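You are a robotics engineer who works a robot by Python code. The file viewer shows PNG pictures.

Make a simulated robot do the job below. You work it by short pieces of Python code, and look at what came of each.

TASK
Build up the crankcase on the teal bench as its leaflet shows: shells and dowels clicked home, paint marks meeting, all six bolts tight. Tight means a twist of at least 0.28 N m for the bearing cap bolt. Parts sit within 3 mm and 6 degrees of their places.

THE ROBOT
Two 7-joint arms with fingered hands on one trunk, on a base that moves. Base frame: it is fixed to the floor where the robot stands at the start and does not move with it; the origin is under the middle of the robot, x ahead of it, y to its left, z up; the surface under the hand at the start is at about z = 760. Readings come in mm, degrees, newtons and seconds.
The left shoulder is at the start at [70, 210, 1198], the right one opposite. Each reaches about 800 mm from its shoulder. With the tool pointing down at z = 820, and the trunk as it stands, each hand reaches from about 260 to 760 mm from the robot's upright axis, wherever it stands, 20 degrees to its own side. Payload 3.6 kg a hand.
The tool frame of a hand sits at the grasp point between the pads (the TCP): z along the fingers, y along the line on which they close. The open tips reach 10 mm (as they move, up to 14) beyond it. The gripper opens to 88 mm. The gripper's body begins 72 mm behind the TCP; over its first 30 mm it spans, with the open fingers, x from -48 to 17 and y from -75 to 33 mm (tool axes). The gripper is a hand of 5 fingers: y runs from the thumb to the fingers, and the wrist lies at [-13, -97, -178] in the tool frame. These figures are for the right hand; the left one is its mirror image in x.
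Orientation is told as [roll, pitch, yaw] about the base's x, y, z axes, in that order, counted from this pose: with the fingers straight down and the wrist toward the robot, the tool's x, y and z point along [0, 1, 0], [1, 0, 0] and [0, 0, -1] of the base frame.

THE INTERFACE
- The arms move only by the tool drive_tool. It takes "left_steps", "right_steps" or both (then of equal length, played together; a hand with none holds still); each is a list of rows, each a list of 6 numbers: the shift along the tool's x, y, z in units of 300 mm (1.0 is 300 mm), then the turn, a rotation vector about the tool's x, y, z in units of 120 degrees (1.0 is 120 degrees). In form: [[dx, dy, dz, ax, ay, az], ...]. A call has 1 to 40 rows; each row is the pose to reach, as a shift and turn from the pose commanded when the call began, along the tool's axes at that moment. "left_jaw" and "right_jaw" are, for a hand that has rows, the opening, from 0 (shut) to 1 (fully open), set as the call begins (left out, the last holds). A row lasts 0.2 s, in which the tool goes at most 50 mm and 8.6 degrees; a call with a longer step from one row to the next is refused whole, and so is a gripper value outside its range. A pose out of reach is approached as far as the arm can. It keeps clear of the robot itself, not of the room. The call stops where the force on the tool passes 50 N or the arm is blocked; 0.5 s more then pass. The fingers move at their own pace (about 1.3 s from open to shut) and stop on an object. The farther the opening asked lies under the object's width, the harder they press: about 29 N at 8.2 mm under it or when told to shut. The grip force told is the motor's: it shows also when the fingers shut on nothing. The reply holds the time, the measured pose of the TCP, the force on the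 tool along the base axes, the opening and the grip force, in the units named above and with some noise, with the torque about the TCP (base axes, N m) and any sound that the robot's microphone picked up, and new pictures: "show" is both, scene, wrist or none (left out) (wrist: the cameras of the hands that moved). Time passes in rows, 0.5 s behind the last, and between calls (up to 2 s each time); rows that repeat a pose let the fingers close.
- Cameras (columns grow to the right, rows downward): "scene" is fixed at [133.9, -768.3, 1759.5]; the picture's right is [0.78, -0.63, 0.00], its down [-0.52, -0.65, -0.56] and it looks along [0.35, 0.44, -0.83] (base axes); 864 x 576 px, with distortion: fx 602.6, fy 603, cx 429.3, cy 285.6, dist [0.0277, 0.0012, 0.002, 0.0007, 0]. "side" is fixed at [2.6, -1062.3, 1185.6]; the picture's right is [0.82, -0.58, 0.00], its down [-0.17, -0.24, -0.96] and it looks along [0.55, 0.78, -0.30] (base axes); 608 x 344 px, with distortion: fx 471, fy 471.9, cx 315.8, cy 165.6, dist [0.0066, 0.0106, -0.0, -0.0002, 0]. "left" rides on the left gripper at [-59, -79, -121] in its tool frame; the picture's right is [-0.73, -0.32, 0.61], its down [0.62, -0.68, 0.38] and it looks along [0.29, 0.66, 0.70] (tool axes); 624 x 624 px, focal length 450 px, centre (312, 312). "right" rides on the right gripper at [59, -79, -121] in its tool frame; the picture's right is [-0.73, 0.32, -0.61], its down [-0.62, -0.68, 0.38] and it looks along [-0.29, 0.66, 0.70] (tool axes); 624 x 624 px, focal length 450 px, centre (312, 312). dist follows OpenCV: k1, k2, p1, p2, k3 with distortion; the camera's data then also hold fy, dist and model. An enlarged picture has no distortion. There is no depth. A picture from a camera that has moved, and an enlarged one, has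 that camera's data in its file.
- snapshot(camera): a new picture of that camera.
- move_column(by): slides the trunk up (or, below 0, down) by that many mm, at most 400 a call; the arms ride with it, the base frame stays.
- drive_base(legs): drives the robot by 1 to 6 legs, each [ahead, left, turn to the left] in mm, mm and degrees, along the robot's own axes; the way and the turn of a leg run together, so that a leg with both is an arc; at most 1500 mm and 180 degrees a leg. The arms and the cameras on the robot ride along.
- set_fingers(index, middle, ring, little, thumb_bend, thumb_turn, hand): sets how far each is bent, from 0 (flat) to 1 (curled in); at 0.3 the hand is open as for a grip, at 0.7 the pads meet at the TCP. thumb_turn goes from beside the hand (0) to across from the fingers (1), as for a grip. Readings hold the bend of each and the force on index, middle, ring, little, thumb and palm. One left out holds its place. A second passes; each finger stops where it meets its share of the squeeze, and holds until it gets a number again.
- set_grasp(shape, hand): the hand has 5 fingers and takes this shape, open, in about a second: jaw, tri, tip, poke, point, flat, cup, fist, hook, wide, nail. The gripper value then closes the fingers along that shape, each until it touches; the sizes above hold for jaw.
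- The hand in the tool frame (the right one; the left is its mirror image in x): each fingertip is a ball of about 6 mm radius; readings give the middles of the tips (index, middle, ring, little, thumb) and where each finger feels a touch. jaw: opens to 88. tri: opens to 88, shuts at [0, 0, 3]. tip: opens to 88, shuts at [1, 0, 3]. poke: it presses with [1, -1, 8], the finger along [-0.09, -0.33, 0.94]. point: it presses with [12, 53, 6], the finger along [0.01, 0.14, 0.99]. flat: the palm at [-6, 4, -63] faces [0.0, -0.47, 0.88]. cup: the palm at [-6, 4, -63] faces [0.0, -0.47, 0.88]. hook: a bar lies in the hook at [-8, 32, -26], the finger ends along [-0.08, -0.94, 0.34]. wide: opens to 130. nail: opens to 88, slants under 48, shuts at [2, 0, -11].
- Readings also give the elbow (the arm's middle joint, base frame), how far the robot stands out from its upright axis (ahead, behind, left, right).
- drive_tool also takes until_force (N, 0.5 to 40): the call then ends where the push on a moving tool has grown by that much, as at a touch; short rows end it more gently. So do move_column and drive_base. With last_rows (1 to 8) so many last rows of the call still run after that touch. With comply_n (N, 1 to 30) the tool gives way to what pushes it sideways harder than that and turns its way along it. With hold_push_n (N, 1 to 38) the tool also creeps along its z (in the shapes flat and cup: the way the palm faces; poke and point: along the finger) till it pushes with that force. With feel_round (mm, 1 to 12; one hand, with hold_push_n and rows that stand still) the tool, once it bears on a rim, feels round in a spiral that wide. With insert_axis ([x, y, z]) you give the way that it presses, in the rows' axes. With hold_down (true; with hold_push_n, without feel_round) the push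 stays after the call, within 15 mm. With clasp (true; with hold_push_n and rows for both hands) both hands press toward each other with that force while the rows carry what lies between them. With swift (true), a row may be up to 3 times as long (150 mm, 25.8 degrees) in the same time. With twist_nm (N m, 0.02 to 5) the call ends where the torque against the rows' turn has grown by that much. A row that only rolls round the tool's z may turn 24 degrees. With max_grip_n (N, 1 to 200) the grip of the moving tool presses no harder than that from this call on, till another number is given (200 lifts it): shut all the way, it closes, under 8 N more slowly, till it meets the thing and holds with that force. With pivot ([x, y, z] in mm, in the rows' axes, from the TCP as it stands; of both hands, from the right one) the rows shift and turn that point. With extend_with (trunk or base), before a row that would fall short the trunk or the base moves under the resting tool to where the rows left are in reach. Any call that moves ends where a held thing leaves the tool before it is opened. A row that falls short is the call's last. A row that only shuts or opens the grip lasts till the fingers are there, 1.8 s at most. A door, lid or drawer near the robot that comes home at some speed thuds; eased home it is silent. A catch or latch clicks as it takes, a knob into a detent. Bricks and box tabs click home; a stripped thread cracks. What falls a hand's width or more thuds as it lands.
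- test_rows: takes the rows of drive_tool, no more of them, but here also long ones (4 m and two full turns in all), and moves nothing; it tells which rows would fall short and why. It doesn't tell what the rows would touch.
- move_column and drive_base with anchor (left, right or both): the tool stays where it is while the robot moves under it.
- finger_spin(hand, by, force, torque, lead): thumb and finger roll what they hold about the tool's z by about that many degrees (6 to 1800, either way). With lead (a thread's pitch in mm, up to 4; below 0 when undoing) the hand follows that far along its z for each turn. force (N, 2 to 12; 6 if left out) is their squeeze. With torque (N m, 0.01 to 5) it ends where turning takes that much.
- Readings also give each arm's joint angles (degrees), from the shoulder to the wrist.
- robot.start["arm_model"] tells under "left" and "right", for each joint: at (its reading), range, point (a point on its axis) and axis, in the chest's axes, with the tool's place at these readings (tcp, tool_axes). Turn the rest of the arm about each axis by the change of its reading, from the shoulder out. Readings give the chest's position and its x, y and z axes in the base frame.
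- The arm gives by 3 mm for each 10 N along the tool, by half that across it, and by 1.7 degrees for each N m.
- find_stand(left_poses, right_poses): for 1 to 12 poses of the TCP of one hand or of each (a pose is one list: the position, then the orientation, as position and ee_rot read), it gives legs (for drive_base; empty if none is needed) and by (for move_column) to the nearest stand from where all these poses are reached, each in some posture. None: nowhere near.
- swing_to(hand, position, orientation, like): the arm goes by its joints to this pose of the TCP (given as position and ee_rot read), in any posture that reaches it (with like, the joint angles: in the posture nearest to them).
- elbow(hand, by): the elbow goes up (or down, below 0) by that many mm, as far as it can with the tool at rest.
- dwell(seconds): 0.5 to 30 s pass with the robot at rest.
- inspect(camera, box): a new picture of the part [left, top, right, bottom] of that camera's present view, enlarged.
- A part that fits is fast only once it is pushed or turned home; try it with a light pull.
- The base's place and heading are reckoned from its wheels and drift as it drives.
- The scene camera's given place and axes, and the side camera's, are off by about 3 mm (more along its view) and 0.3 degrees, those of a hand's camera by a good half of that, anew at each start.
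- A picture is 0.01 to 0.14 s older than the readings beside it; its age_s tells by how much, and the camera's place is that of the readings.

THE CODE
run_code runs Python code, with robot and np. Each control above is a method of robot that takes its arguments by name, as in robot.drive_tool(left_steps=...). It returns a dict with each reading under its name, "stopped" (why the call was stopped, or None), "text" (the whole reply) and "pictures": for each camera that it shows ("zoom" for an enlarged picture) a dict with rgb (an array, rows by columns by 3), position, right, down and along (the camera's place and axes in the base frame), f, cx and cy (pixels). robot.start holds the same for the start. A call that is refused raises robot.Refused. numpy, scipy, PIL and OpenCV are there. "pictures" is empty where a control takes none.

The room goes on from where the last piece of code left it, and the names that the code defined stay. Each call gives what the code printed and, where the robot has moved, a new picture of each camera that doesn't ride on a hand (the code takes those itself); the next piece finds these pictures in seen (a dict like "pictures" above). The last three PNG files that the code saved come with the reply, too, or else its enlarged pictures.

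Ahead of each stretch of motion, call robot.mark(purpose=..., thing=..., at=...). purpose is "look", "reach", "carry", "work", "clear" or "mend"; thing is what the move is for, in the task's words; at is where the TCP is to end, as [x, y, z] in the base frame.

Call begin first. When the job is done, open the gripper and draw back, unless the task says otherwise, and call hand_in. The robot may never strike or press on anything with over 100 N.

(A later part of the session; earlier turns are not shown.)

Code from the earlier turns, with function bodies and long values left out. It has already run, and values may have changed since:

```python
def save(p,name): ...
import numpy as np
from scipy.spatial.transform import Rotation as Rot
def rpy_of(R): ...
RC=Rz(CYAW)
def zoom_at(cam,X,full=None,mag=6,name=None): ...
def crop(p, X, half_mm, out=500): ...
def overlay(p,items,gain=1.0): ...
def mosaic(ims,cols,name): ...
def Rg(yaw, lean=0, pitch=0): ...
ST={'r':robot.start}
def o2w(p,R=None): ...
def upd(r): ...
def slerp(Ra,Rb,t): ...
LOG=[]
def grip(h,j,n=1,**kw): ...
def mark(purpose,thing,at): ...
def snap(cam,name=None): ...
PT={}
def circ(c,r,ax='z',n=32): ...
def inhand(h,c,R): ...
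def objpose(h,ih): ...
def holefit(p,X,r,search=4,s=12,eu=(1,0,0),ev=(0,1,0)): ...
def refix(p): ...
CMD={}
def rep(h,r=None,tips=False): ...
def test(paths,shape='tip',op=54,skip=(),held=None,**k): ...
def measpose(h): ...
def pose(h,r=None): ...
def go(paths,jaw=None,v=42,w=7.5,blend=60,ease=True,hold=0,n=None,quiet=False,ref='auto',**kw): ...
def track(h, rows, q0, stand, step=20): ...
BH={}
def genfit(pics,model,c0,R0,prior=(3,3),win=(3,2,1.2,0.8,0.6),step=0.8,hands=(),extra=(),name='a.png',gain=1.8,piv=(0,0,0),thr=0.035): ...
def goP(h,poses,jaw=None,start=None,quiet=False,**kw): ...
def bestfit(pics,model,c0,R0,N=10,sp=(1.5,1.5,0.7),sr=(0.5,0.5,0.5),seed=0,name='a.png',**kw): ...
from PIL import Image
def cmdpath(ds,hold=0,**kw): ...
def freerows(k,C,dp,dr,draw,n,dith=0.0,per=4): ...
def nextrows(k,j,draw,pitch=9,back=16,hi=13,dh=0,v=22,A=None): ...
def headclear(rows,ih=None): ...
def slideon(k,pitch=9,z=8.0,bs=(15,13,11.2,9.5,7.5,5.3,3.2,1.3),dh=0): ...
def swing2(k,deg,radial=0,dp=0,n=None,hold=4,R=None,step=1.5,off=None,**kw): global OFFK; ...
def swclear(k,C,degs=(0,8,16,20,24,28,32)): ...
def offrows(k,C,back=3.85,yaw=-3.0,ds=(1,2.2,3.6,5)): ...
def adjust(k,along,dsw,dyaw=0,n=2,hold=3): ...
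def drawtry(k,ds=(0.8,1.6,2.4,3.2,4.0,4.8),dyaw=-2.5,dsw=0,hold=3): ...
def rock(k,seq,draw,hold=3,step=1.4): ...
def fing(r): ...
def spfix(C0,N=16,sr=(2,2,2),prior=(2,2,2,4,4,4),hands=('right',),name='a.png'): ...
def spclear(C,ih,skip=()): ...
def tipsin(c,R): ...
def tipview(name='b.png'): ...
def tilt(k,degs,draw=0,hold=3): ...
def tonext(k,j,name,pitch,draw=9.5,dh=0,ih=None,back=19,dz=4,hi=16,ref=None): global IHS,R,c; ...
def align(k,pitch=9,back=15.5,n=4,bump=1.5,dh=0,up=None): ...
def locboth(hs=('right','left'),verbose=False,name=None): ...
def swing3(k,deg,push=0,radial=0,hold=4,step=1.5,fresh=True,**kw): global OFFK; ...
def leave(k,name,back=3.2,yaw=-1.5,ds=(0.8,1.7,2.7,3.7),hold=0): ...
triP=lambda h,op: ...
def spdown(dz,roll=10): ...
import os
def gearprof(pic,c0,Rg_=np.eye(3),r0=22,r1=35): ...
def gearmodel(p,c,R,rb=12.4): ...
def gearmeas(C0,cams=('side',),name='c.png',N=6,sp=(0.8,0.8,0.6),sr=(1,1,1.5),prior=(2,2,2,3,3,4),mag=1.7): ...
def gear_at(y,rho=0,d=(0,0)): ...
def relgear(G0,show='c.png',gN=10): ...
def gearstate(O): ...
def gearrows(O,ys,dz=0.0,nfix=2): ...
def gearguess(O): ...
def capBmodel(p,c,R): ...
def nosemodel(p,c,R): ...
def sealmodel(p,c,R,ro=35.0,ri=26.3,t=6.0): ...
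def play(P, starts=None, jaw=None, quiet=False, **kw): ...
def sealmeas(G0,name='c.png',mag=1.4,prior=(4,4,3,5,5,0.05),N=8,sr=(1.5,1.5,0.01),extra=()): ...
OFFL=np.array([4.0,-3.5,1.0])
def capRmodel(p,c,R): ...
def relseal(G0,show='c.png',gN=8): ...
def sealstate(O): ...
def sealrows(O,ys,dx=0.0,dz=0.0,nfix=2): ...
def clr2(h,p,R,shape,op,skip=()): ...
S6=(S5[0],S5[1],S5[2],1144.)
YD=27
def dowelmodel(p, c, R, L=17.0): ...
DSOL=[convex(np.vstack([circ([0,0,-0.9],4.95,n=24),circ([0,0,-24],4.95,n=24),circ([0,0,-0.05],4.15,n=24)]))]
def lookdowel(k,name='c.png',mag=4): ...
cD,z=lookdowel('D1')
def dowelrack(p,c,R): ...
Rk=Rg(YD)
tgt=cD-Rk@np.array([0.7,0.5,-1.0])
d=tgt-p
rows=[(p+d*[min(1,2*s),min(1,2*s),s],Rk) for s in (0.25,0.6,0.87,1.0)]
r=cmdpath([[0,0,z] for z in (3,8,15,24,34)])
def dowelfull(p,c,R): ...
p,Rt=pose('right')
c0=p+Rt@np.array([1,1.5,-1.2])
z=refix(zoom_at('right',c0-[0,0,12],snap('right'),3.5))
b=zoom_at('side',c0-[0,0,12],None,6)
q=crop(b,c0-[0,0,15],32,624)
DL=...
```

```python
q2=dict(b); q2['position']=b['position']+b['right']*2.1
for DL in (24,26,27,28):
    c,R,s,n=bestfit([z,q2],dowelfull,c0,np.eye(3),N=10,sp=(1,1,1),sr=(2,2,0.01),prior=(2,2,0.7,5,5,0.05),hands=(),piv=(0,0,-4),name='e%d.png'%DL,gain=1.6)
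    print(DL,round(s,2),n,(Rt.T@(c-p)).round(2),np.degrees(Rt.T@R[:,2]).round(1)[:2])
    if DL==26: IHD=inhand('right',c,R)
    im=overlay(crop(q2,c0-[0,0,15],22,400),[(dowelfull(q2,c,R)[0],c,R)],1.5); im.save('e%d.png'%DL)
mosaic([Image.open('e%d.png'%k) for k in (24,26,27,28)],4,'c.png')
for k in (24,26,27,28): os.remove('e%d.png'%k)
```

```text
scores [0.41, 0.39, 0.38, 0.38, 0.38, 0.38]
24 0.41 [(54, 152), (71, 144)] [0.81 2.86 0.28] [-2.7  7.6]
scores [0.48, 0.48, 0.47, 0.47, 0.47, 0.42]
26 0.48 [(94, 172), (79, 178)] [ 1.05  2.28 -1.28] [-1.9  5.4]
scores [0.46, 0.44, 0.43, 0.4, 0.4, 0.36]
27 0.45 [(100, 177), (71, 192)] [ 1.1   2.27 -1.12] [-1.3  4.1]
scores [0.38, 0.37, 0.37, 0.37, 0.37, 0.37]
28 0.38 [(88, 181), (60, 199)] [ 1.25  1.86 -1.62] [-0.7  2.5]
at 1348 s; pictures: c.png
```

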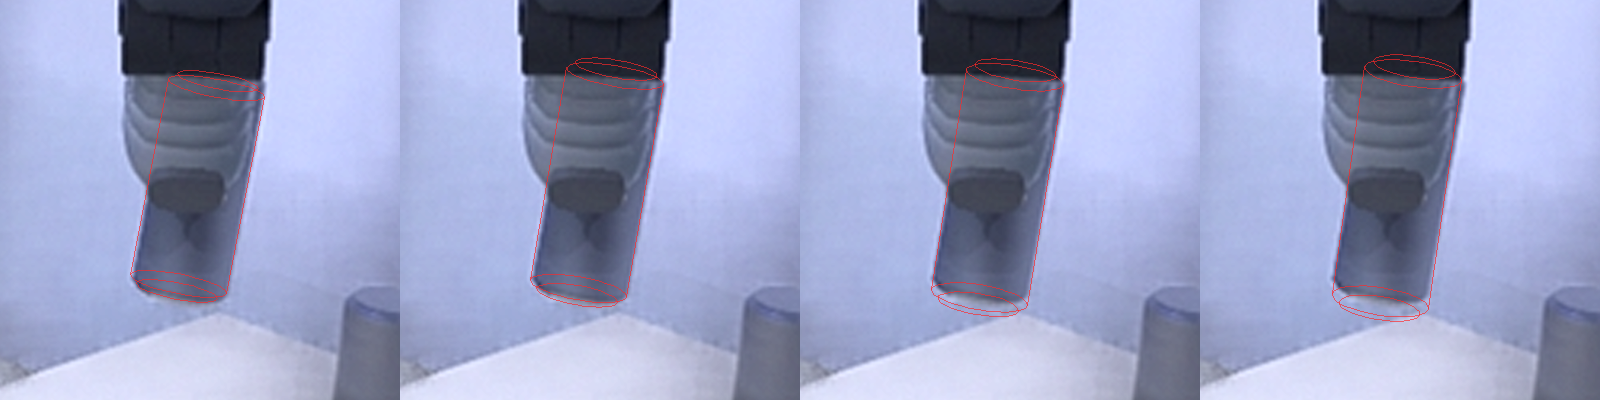

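```python
DL=25.4
c,R,s,n=bestfit([z,q2],dowelfull,c0,np.eye(3),N=8,sp=(1,1,1),sr=(2,2,0.01),prior=(2,2,0.7,5,5,0.05),hands=(),piv=(0,0,-4),name=None,gain=1.6); IHD=inhand('right',c,R); print(IHD[0],np.degrees(IHD[1][:2,2]))
def upright(ih,R0):
    a=R0@ih[1][:,2]; return Rot.align_vectors([[0,0,1]],[a])[0].as_matrix()@R0
RF=upright(IHD,Rg(90)); top=PT['Df']+[0,0,DL+7]; hovF=top-RF@IHD[0]
path=[(np.array([815,-528,885.]),Rg(32)),(np.array([690,-440,965.]),Rg(55)),(hovF+[12,-45,28],slerp(Rg(55),RF,0.85)),(hovF+[0,0,10],RF),(hovF,RF)]
held={'right':np.array([[1,0,z_,5.5] for z_ in(5,12,19)])}
P=test({'right':path},shape='tip',op=10,skip=('bD1',),held=held)
v,Q=track('right',P['right'],ST['r']['right_joint angles'],S6); print(v,Q[-1].round(),rpy_of(RF))
```

```text
scores [0.47, 0.46, 0.46, 0.44, 0.44, 0.42]
[ 0.94  2.56 -0.81] [-2.3   6.54]
15 rows: ['every row is in reach']
right hand clearance {'flange': (7.1, 14, (1, 0, 19)), 'crankin': (15.8, 14, (0, 11, 3)), 'capB': (18.7, 14, (0, -11, 3)), 'hBf': (23.5, 14, (0, -21, -12)), 'body': (21.1, 14, (1, 0, 19))} 
   arm (min,max over elbow, row) {} 
   margins [43, 42, 38, 37, 36, 35, 34, 34, 33, 31, 30, 30, 31, 33, 34]
29.0996148479305 [ 86.  39. -88. 110.  90. -47.  -7.] [-2.32 -6.55 90.13]
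at 1348 s; pictures: scene, side
```

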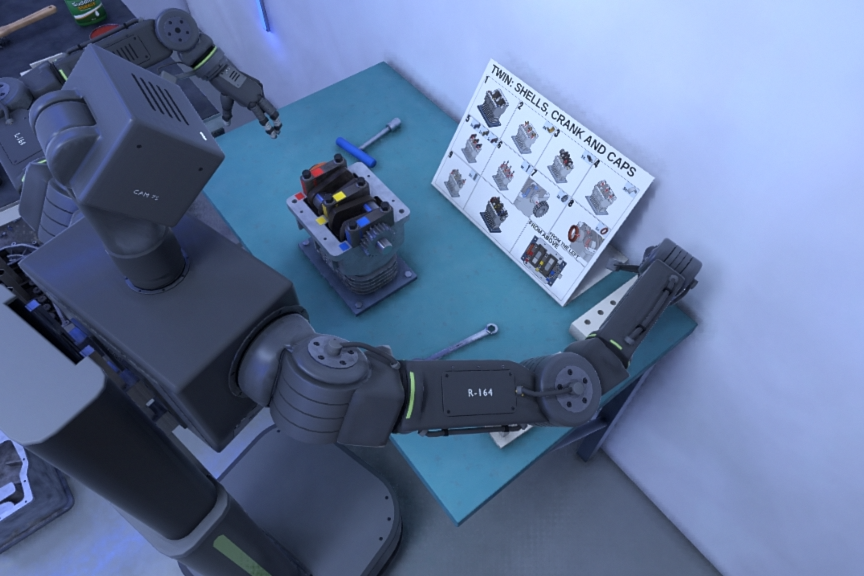

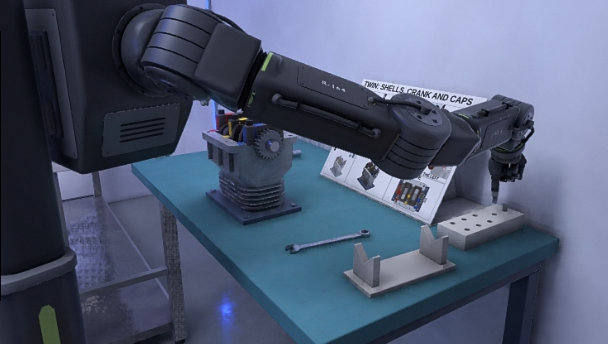

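```python
r=go({'right':path},v=40); rep('right',tips=True)
def dviews(k,name='d.png'):
    X=PT[k]+[0,0,10]; out={}
    out['right']=refix(zoom_at('right',X,snap('right'),3.5))
    fl=snap('left'); out['left']=refix(zoom_at('left',X,fl,float(np.clip(np.linalg.norm(X-fl['position'])/55,2,6))))
    out['scene']=zoom_at('scene',X,None,6); out['side']=zoom_at('side',X,None,6)
    mosaic([np.clip(crop(p_,X,26,420)['rgb']*1.5,0,255).astype(np.uint8) for p_ in out.values()],4,name); return out
V=dviews('Df')
```

```text
t=1352.6 right p=[ 561.15 -167.74  962.71] rpy=[-2.38 -6.66 90.21] F=[ 0.5 -0.4 -0.2] T=[ 0.04 -0.02  0.01] w=4.5 g=10.3 ff=[8.2, 0.1, 0.0, 0.0, 8.8, 0.0] q=[63.4, 34.0, -60.4, 110.6, 77.1, -66.2, -8.6] cz=1145.9
   err [-1.93 -0.2  -1.01] 0.14 meas-cmd [-2.61 -0.32 -1.37] 0.19 rows 16
t=1352.6 right p=[ 561.15 -167.74  962.71] rpy=[-2.38 -6.66 90.21] F=[ 0.5 -0.4 -0.2] T=[ 0.04 -0.02  0.01] w=4.5 g=10.3 ff=[8.2, 0.1, 0.0, 0.0, 8.8, 0.0] q=[63.4, 34.0, -60.4, 110.6, 77.1, -66.2, -8.6] cz=1145.9
  tips [[3.6, 6.8, 3.7], [-6.9, -3.1, -49.7], [-21.1, -4.0, -54.3], [-31.3, -5.7, -59.0], [0.7, -7.9, 1.6]] bend [0.68, 1.0, 1.0, 1.0, 0.67, 1.0]
at 1353 s; pictures: scene, side, d.png
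```

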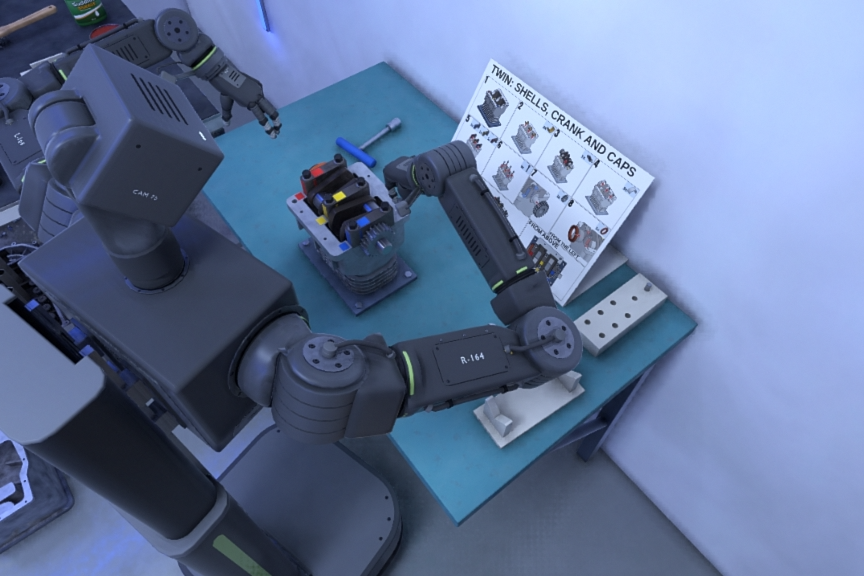

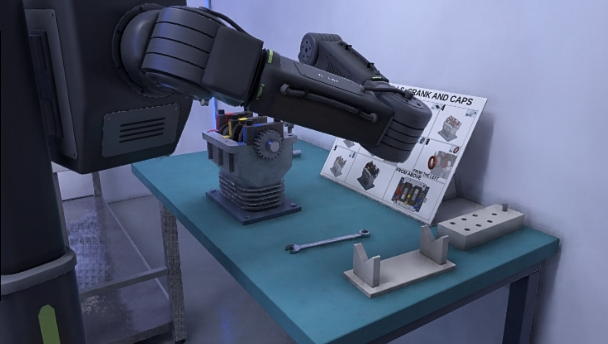

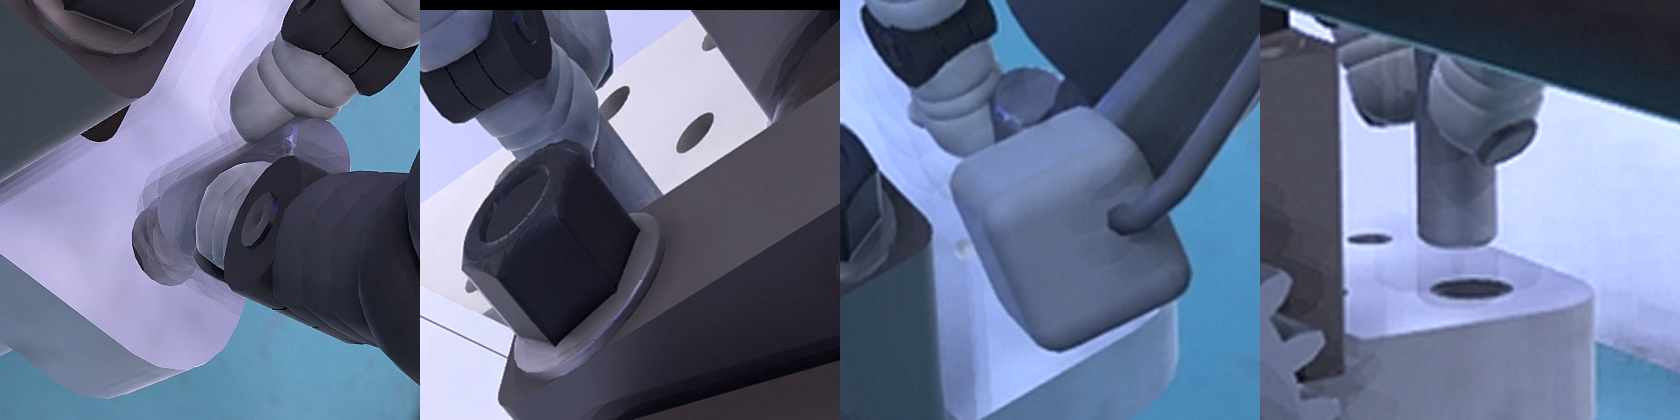

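```python
def holemodel(p,c,R): return [circ([0,0,0],5.2,n=40)],[]
def anchor(p_,k,extra=(),search=4.5):
    # shift this camera across its view so that the hole is seen at its known place
    X,qq,im=holefit(p_,PT[k],5.2,search)
    try:
        c,R,s,n=genfit([p_],holemodel,X,np.eye(3),prior=(1.5,1.5,0.02,0.02,0.02,0.02),win=(1.0,0.7,0.5),step=0.5,extra=extra,name=None); X=c
    except Exception as e: print('fit',e); s=0
    d=X-PT[k]; v=PT[k]-p_['position']; v/=np.linalg.norm(v); dp=d-v*(d@v); o=dict(p_); o['position']=p_['position']-dp
    print(' ',p_.get('cam'),'hole off',d.round(2),'q',round(qq,1),round(s,2)); return o,dp
def dmeas(k,cams=('right','side'),V=None,name='d.png',prior=(2.5,2.5,2,4,4,0.05)):
    global IHD
    V=V or dviews(k,'_v.png'); c0,R0=objpose('right',IHD); pics=[]; offs={}
    for cm in cams:
        o,dp=anchor(V[cm],k,extra=[(c0,R0,DSOL)] if cm=='right' else ()); pics.append(o); offs[cm]=dp
    c,R,s,n=bestfit(pics,dowelfull,c0-offs['right'],R0,N=14,sp=(1,1,1),sr=(2,2,0.01),prior=prior,hands=('right',),piv=(0,0,-4),name=None,gain=1.6)
    tip=c-R[:,2]*DL; d=(tip-PT[k])@RC; a=R[:,2]@RC; IHD=inhand('right',c+offs['right'],R)
    print('score',round(s,2),n,'TIP-hole',d.round(2),'top-hole',((c-PT[k])@RC).round(2),'tilt',np.degrees(a[:2]).round(1),'in tool',IHD[0].round(1),np.degrees(IHD[1][:2,2]).round(1))
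    mosaic([overlay(crop(p_,PT[k]+[0,0,12],22,520),[(dowelfull(p_,c,R)[0],c,R),(holemodel(0,0,0)[0],PT[k],np.eye(3))],1.5) for p_ in pics],len(pics),name)
    if os.path.exists('_v.png'): os.remove('_v.png')
    return c,R,d
c,R,d=dmeas('Df',V=V)
```

```text
right hole off [ 0.97 -1.05  0.  ] q 8.1 0.75
  side hole off [ 0.01  0.16 -0.  ] q 5.7 0.79
scores [0.58, 0.58, 0.58, 0.58, 0.58, 0.57]
score 0.61 [(47, 76), (62, 92)] TIP-hole [-1.56  0.35  6.23] top-hole [-1.65  0.35 31.63] tilt [-0.2  0. ] in tool [-0.4  2.2 -0.9] [-2.2  6.7]
at 1353 s; pictures: d.png
```

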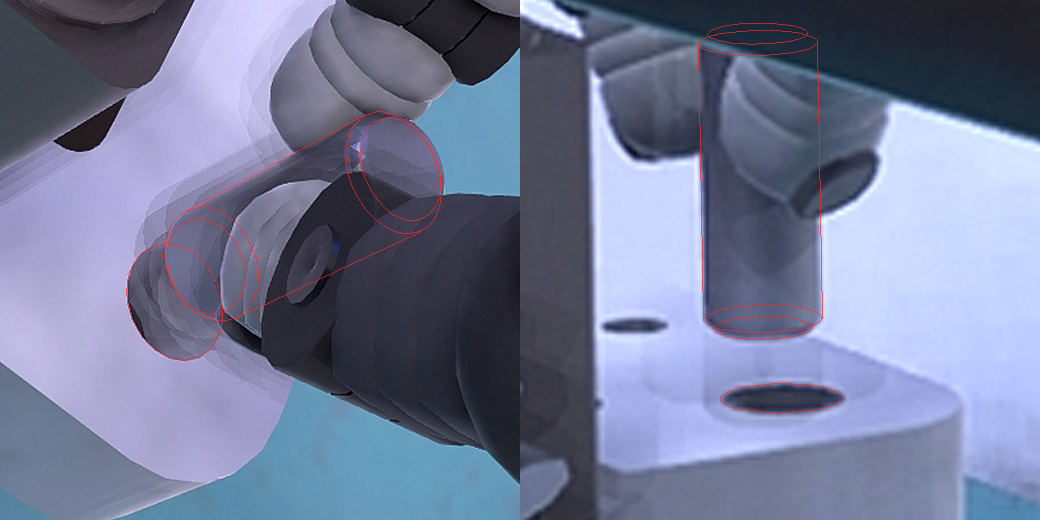

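```python
corr=-(RC@np.array([d[0],d[1],0])); h0=d[2]; p1=pose('right')[0]
mark('work','first dowel into its hole',p1+corr+[0,0,-h0-12])
r=cmdpath([corr*0.7+[0,0,-1.5],corr+[0,0,-3.5]]+[corr+[0,0,-h0+h] for h in (1.2,0,-1.4,-3,-5,-7,-9,-10.5,-12,-13.5)],until_force=2.5)
rep('right',tips=True); print('tip at',h0+(pose('right')[0]-p1)[2], (pose('right')[0]-p1)[:2])
V=dviews('Df')
```

```text
t=1354.7 right p=[ 563.67 -169.39  954.79] rpy=[-2.39 -6.7  90.26] F=[-0.2  0.2 -0.7] T=[ 0.01 -0.02  0.01] w=6.0 g=9.8 ff=[8.7, 0.1, 0.0, 0.1, 8.8, 0.0] q=[62.6, 34.2, -60.6, 110.1, 76.9, -65.5, -9.7] cz=1145.8
  tips [[0.6, 5.6, 3.2], [-6.9, -3.1, -49.7], [-21.1, -4.0, -54.3], [-31.3, -5.7, -59.0], [2.2, -8.9, 1.8]] bend [0.7, 1.0, 1.0, 1.0, 0.67, 1.0]
   >> stopped in row 8 (right hand): the force on the tool changed by as much as was asked; the commanded pose now lies on the row's line, as far along as the tool got
tip at -1.6866394590649634 [ 2.52 -1.65]
at 1355 s; pictures: scene, side, d.png
```

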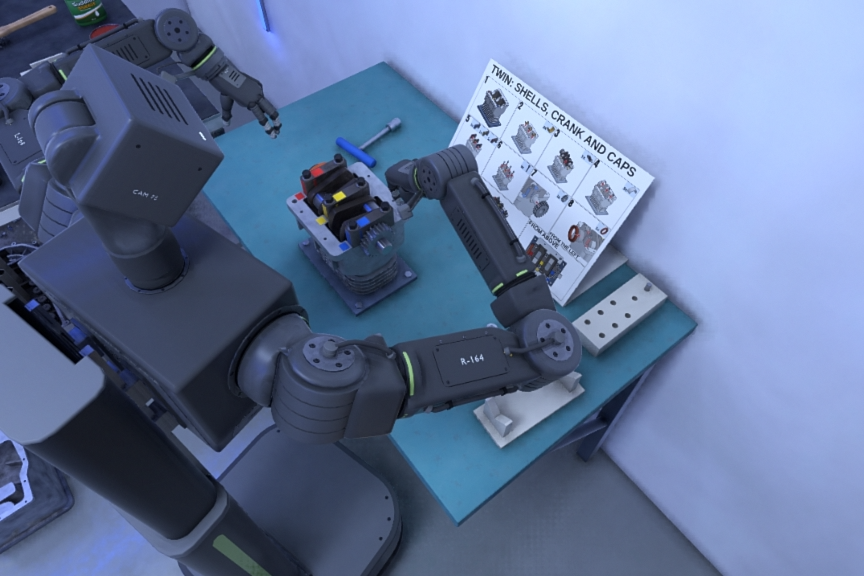

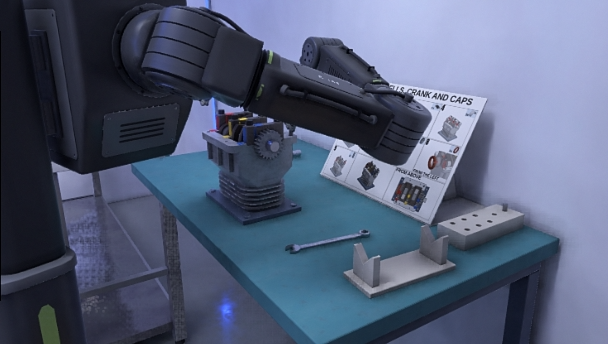

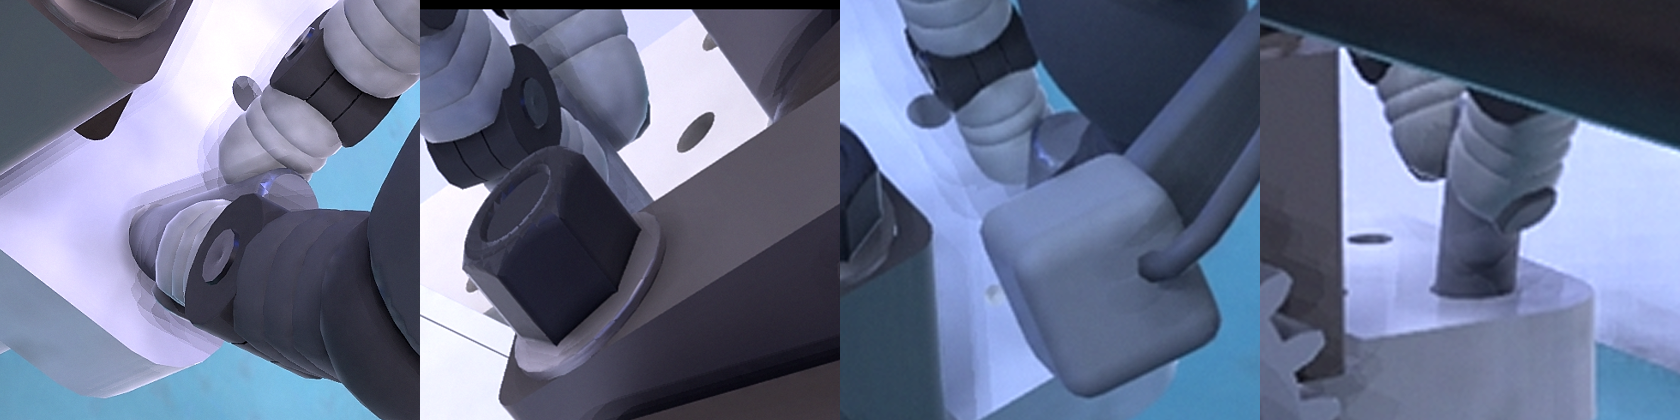

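```python
def dmeas_in(k,cams=('right','side'),V=None,name='d.png',depth=1.5,offs=None):
    # dowel with its lower end in the hole: fit lean and depth about the hole's mouth
    global IHD
    V=V or dviews(k,'_v.png'); pics=[]
    for cm in cams:
        o=dict(V[cm]); o['position']=V[cm]['position']-offs[cm]; pics.append(o)
    def model(p,c,R):
        ln,S=dowelmodel(p,c,R,DL-depth-1.0); return ln,S
    c,R,s,n=bestfit(pics,model,PT[k]+[0,0,DL-depth],np.eye(3),N=16,sp=(0.3,0.3,1),sr=(4,4,0.01),prior=(0.5,0.5,2,8,8,0.05),hands=('right',),piv=(0,0,-DL+depth),name=None,gain=1.6)
    tip=c-R[:,2]*DL; d=(tip-PT[k])@RC; a=R[:,2]@RC; IHD=inhand('right',c+offs['right'],R)
    print('score',round(s,2),n,'TIP-hole',d.round(2),'top-hole',((c-PT[k])@RC).round(2),'tilt',np.degrees(a[:2]).round(1),'in tool',IHD[0].round(1),np.degrees(IHD[1][:2,2]).round(1))
    mosaic([overlay(crop(p_,PT[k]+[0,0,12],22,520),[(model(p_,c,R)[0],c,R),(holemodel(0,0,0)[0],PT[k],np.eye(3))],1.5) for p_ in pics],len(pics),name)
    if os.path.exists('_v.png'): os.remove('_v.png')
    return c,R,d
OF={'side':np.array([0.0,0.04,0.03])}
o,OF['right']=anchor(V['right'],'Df',extra=[(PT['Df']+[1,0,DL-1],np.eye(3),DSOL)],search=2.5); print(OF)
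c,R,d=dmeas_in('Df',V=V,offs=OF)
```

```text
right hole off [ 0.6  -1.07 -0.  ] q 3.2 0.61
{'side': array([0.  , 0.04, 0.03]), 'right': array([ 0.74, -0.85, -0.29])}
scores [0.54, 0.52, 0.33, 0.32, 0.3, 0.29]
score 0.57 [(17, 32), (24, 31)] TIP-hole [ 0.11 -0.13 -1.61] top-hole [ 2.96 -1.96 23.57] tilt [ 6.4 -4.1] in tool [-2.1  1.5 -0.6] [-8.7  2.4]
at 1355 s; pictures: d.png
```

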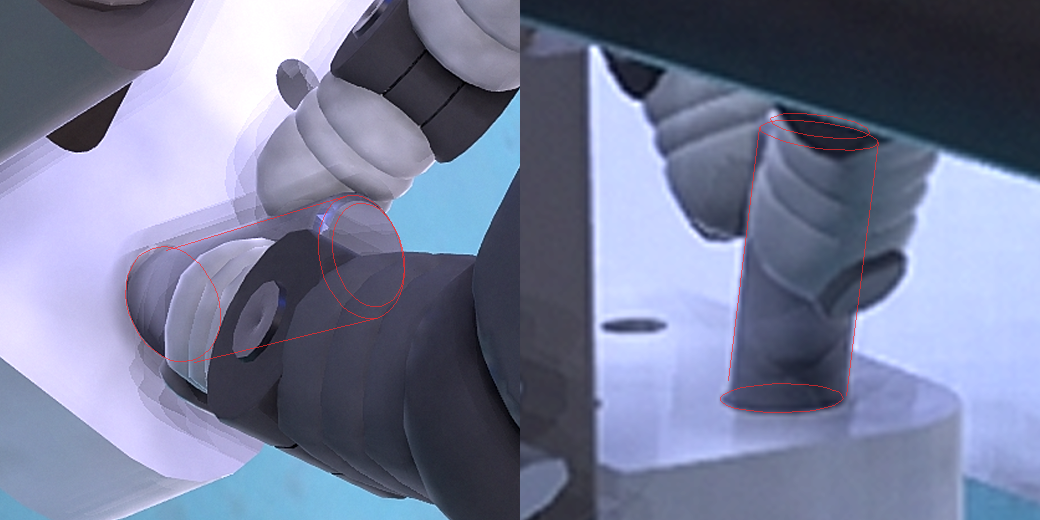

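```python
corr=RC@np.array([-2.6,1.8,0]); p1=pose('right')[0]
r=cmdpath([corr*0.6,corr,corr+[0,0,-0.8]]+[corr+[0,0,-h] for h in (2,3.5,5.5,7.5,9,10.5,12)],until_force=2.5)
rep('right',tips=True); print('moved',(pose('right')[0]-p1))
V=dviews('Df')
```

```text
t=1356.4 right p=[ 561.15 -167.54  955.  ] rpy=[-2.38 -6.68 90.25] F=[ 0.1 -0.5 -0.4] T=[-0.02  0.    0.03] w=5.8 g=9.6 ff=[8.4, 0.0, 0.0, 0.0, 9.7, 0.0] q=[62.6, 33.9, -60.7, 110.4, 76.4, -65.6, -9.0] cz=1145.8
  tips [[0.6, 5.6, 3.2], [-6.9, -3.1, -49.7], [-21.1, -4.0, -54.3], [-31.3, -5.7, -59.0], [-1.1, -8.6, 1.9]] bend [0.7, 1.0, 1.0, 1.0, 0.67, 1.0]
   >> stopped in row 6 (right hand): the force on the tool changed by as much as was asked; the commanded pose now lies on the row's line, as far along as the tool got
moved [-2.52  1.85  0.21]
at 1356 s; pictures: scene, side, d.png
```

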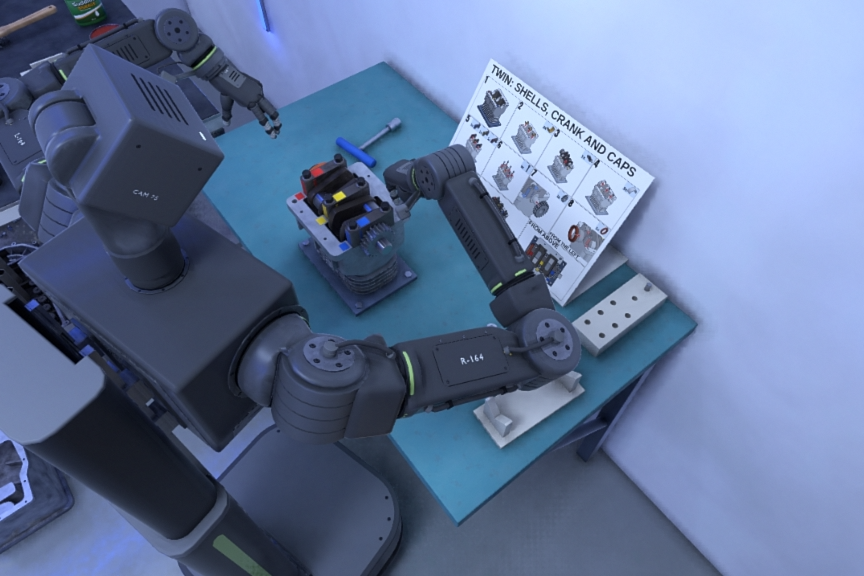

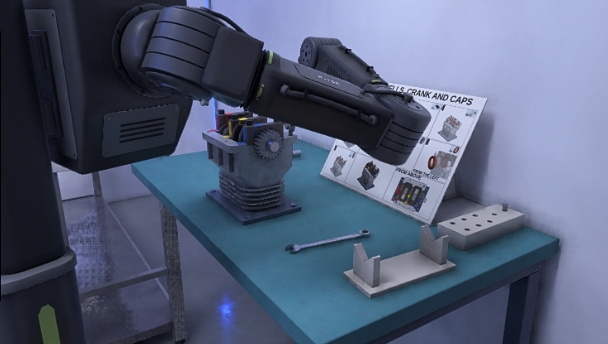

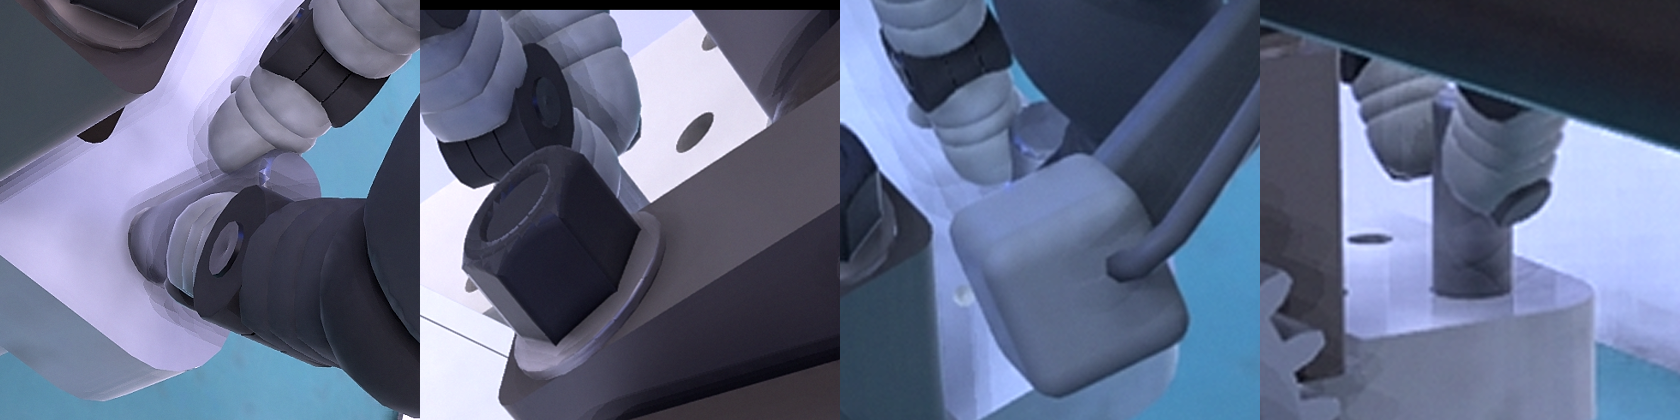

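```python
o,OF['right']=anchor(V['right'],'Df',extra=[(PT['Df']+[0,0,DL-1],np.eye(3),DSOL)],search=2.5); print(OF)
c,R,d=dmeas_in('Df',V=V,offs=OF,depth=0.8)
X=PT['Df']+[0,0,2]; a=refix(zoom_at('right',X,snap('right'),6))
mosaic([np.clip(crop(p_,X,11,600)['rgb']*1.6,0,255).astype(np.uint8) for p_ in (a,V['side'])],2,'c.png')
```

```text
right hole off [ 0.65 -1.47  0.  ] q 2.6 0.55
{'side': array([0.  , 0.04, 0.03]), 'right': array([ 0.86, -1.15, -0.42])}
scores [0.5, 0.47, 0.44, 0.42, 0.41, 0.4]
score 0.49 [(16, 38), (26, 39)] TIP-hole [ 0.08 -0.02 -1.15] top-hole [-0.73 -2.87 24.08] tilt [-1.8 -6.4] in tool [-1.1 -1.4 -1.2] [-0.4  0.3]
at 1356 s; pictures: d.png, c.png
```

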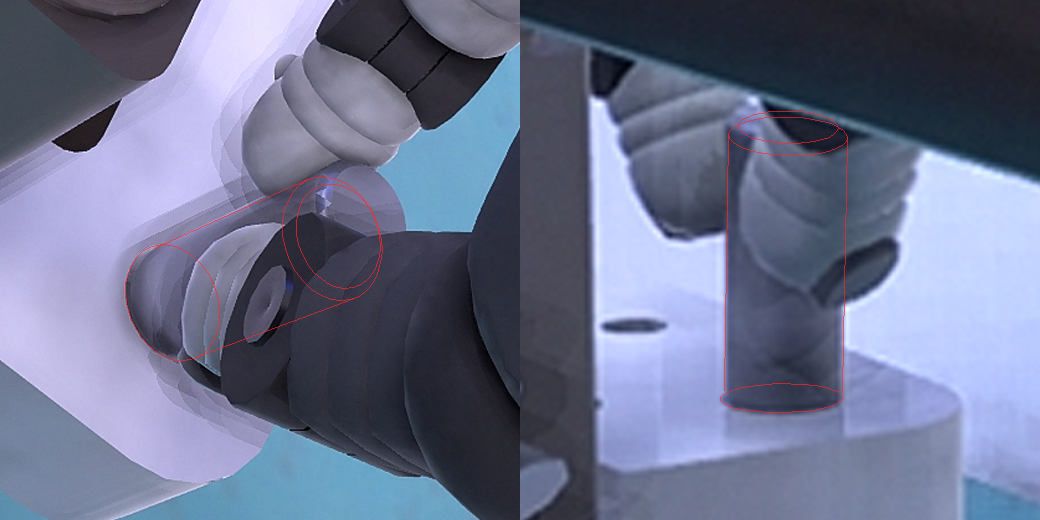

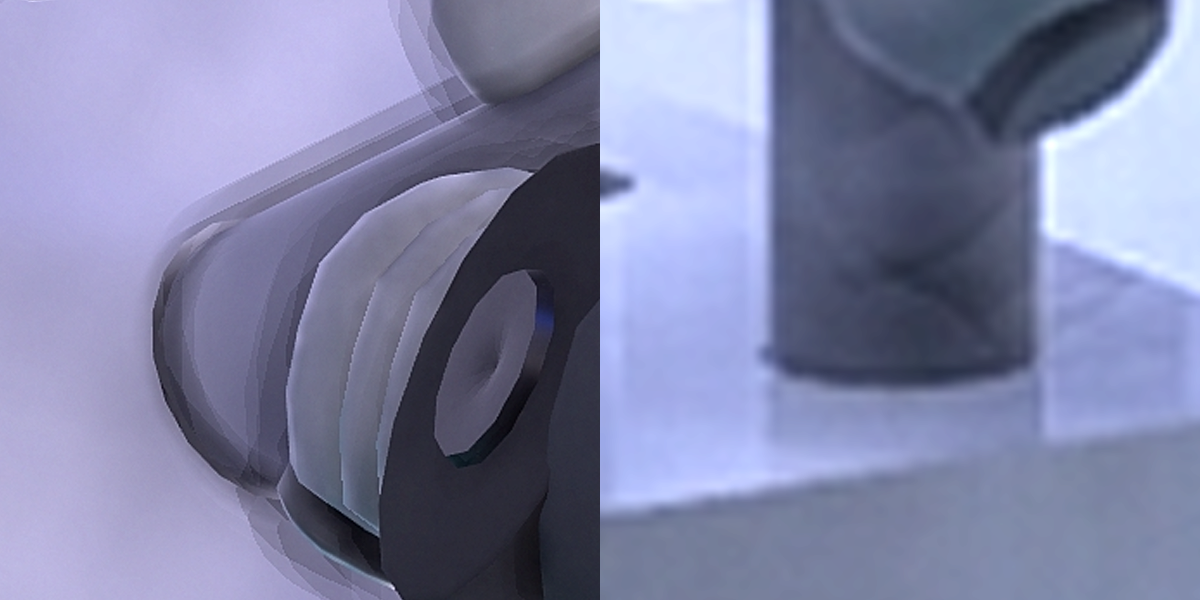

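```python
fr=snap('right'); a=refix(zoom_at('right',PT['Df']+[0,0,12],fr,4)); a6=refix(zoom_at('right',PT['Df'],fr,6)); s6=zoom_at('side',PT['Df'],None,6)
def arcfit(p_,k,az0,half=85,r=5.2):
    def m(p,c,R):
        t=np.radians(np.linspace(az0-half,az0+half,30)); return [np.c_[r*np.cos(t),r*np.sin(t),0*t]],[]
    c,R,s,n=bestfit([p_],m,PT[k]+[0.9,-1.1,0],np.eye(3),N=8,sp=(0.3,0.3,0.001),sr=(0.001,0.001,0.001),prior=(1.5,1.5,0.02,0.02,0.02,0.02),win=(0.6,0.4,0.3),step=0.3,name='c.png',gain=1.5)
    print('hole',(c-PT[k]).round(2),round(s,2)); return c
hc=arcfit(a6,'Df',225)
```

```text
scores [0.77, 0.77, 0.77, 0.77, 0.76, 0.66]
hole [ 0.67 -1.49 -0.  ] 0.76
at 1356 s; pictures: c.png
```

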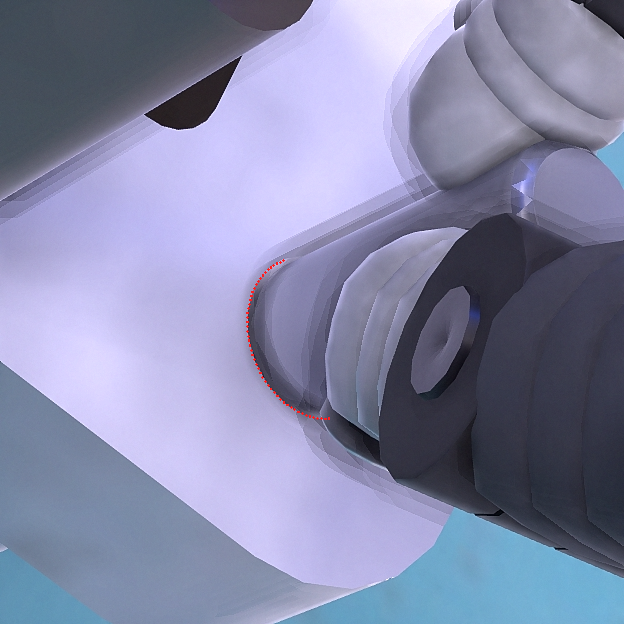

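```python
def shifted(p_,k,hc):
    d=hc-PT[k]; v=PT[k]-p_['position']; v/=np.linalg.norm(v); o=dict(p_); o['position']=p_['position']-(d-v*(d@v)); return o
pa=shifted(a,'Df',hc); ps=shifted(s6,'Df',PT['Df']+[0.01,0.16,0])
def dowelvis(p,c,R):
    ln,S=dowelmodel(p,c,R,DL-0.8); cam=R.T@(p['position']-c); a_=np.arctan2(cam[1],cam[0]); t=a_+np.radians(np.linspace(-85,85,24))
    return ln+([np.c_[5*np.cos(t),5*np.sin(t),0*t-DL+0.8]] if p['cam']=='right' else []),S
ims=[]
for DL in (24,25,26):
    c,R,s,n=bestfit([pa,ps],dowelvis,PT['Df']+[0.3,0,DL],np.eye(3),N=20,sp=(0.6,0.6,0.7),sr=(2,2,0.01),prior=(2,2,2,5,5,0.05),hands=('right',),piv=(0,0,-12),name=None,win=(1.2,0.8,0.5,0.3),step=0.4)
    tip=c-R[:,2]*DL; print(DL,round(s,2),n,'tip',((tip-PT['Df'])@RC).round(2),'top',((c-PT['Df'])@RC).round(2),np.degrees(R[:,2]@RC)[:2].round(1))
    ims+=[overlay(crop(p_,PT['Df']+[0,0,12],17,480),[(dowelvis(p_,c,R)[0],c,R)],1.5) for p_ in (pa,ps)]
mosaic([ims[i] for i in(0,2,4,1,3,5)],3,'c.png')
```

```text
scores [0.62, 0.61, 0.61, 0.6, 0.6, 0.57]
24 0.61 [(55, 95), (44, 57)] tip [-0.33 -0.28 -0.8 ] top [ 1.36 -0.25 23.14] [4.  0.1]
scores [0.59, 0.56, 0.56, 0.55, 0.55, 0.54]
25 0.61 [(67, 111), (48, 66)] tip [-0.35 -0.23 -0.55] top [ 0.86 -1.41 24.39] [ 2.8 -2.7]
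scores [0.56, 0.55, 0.51, 0.51, 0.5, 0.5]
26 0.57 [(66, 123), (48, 65)] tip [-0.16  0.01 -1.11] top [ 1.45 -0.35 24.84] [ 3.6 -0.8]
at 1356 s; pictures: c.png
```

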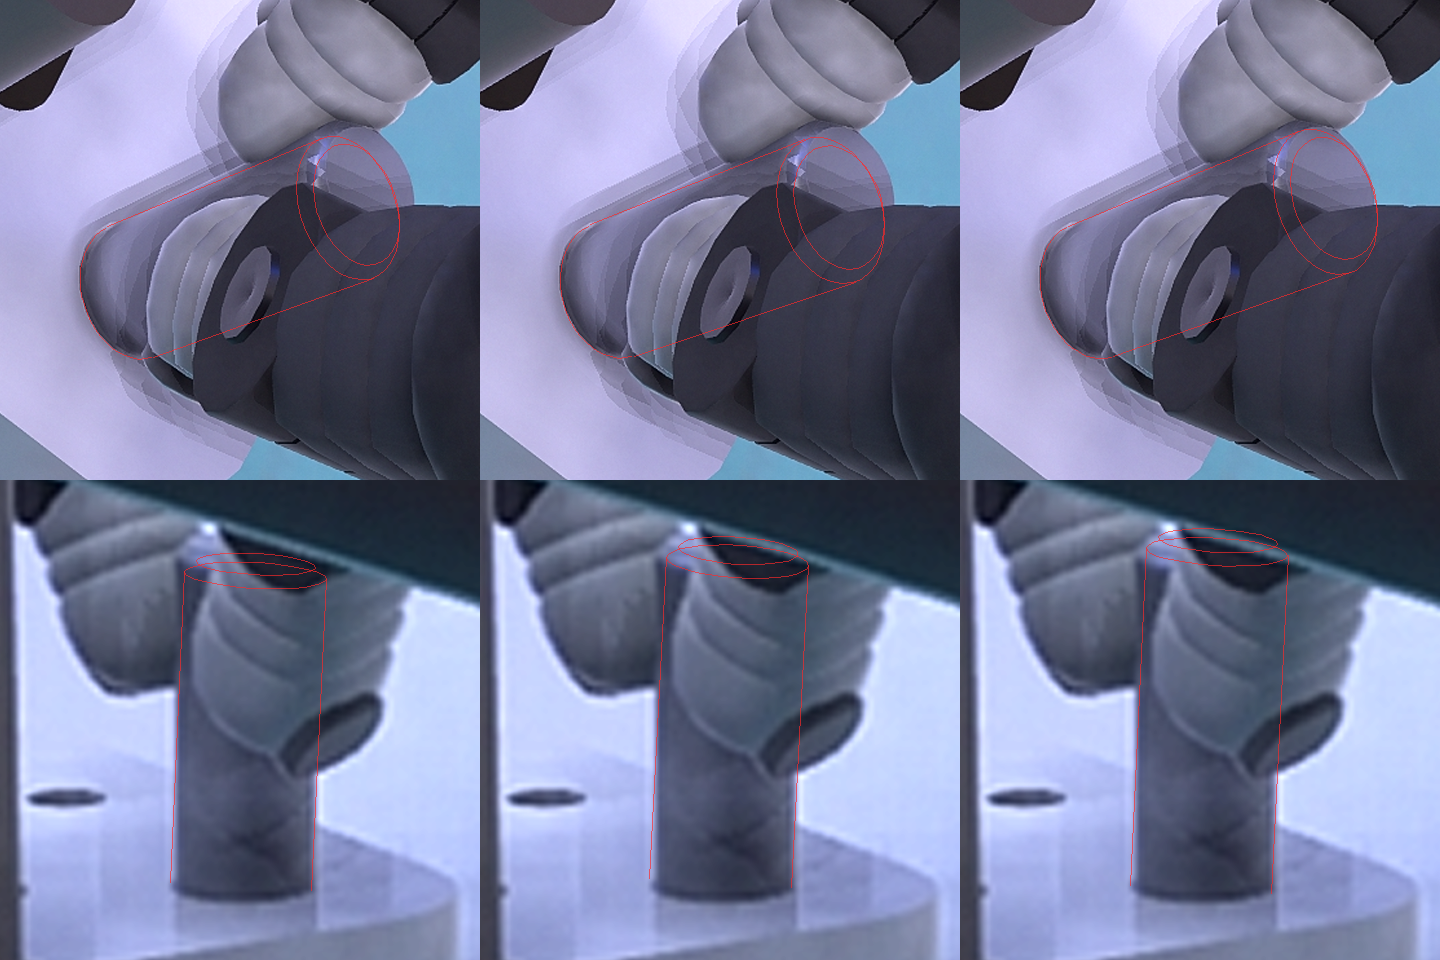

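```python
DL=25.0
p1,Rt=pose('right'); axd=(Rt.T@np.array([0,0,-1.])).round(4).tolist()
r=upd(robot.drive_tool(right_steps=[[0]*6]*2,hold_push_n=4,feel_round=2,insert_axis=axd)); LOG.append(r['text']); CMD['right']=measpose('right')
rep('right',tips=True); print('moved',pose('right')[0]-p1)
V=dviews('Df')
```

```text
t=1361.3 right p=[ 558.16 -168.02  946.25] rpy=[-2.37 -6.68 90.27] F=[-1.9  0.2 -0.3] T=[ 0.05 -0.01  0.  ] w=0.0 g=10.1 ff=[0.0, 0.0, 0.0, 0.1, 0.0, 0.0] q=[61.3, 34.2, -61.1, 110.8, 75.4, -64.8, -9.1] cz=1145.8
  tips [[4.9, 4.2, 2.4], [-6.7, -3.2, -44.2], [-21.4, -5.4, -50.2], [-29.5, -6.6, -55.5], [3.2, -3.2, 1.9]] bend [0.71, 0.96, 0.98, 0.99, 0.7, 1.0]
   >> the right tool went since the first touch: [-2.5, -0.7, -6.5]
   >> stopped in row 2 (right hand): the held thing left the tool; the commanded pose is now the measured one
moved [-3.   -0.47 -8.75]
at 1361 s; pictures: scene, side, d.png
```

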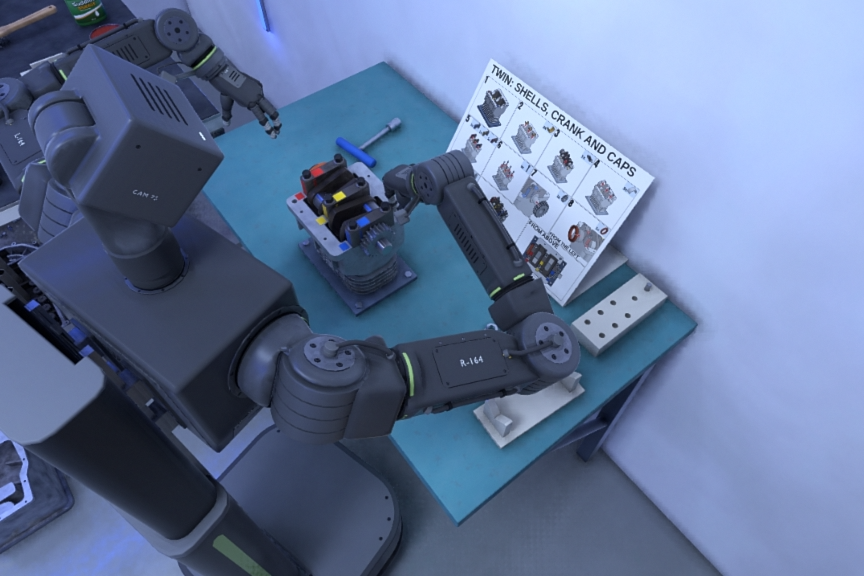

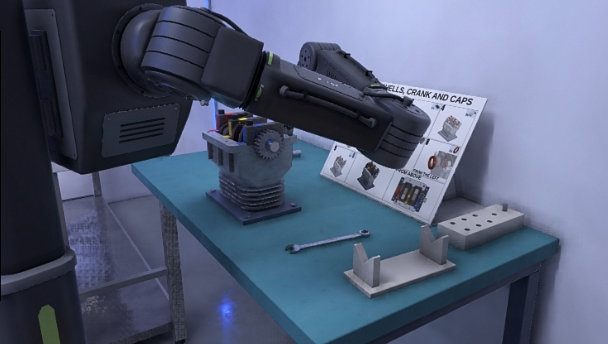

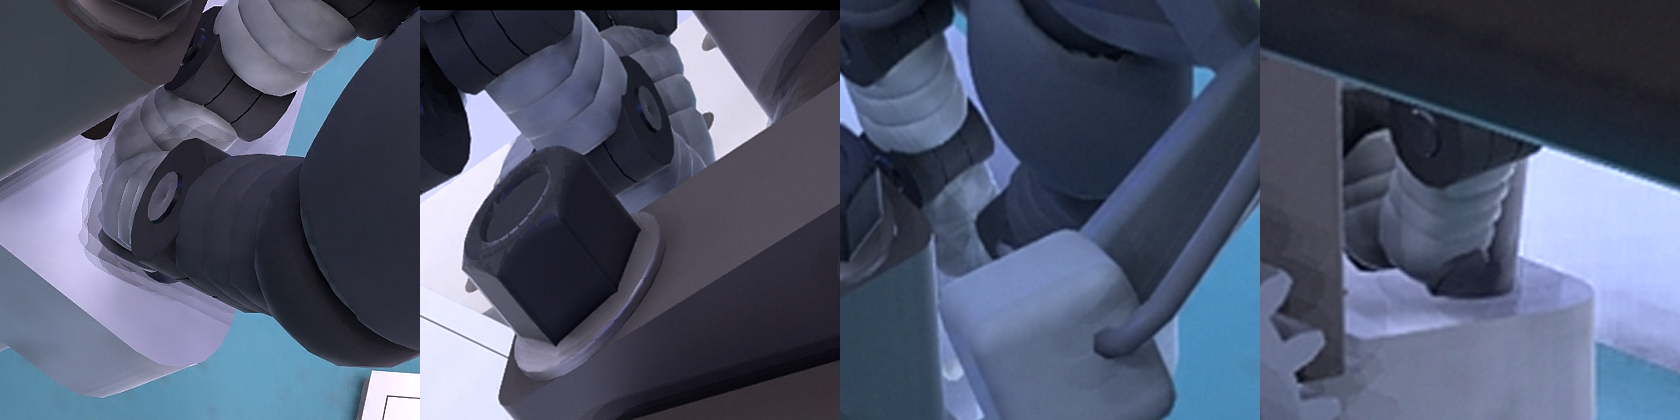

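```python
X=PT['Df']+[0,0,12]
ims=[]
for cm in('side','left'):
    p_=V[cm]; ims.append(overlay(crop(p_,X,22,700),[([circ([0,0,0],5.2)]+[circ([0,0,z_],5) for z_ in (10,15,20,25)],PT['Df']+(OFFL if cm=='left' else 0),np.eye(3))],1.9))
mosaic(ims,2,'c.png'); print([l for l in r['text'].split('\n') if 'touch' in l or 'sound' in l])
```

```text
['the right tool went since the first touch: [-2.5, -0.7, -6.5]']
at 1361 s; pictures: c.png
```

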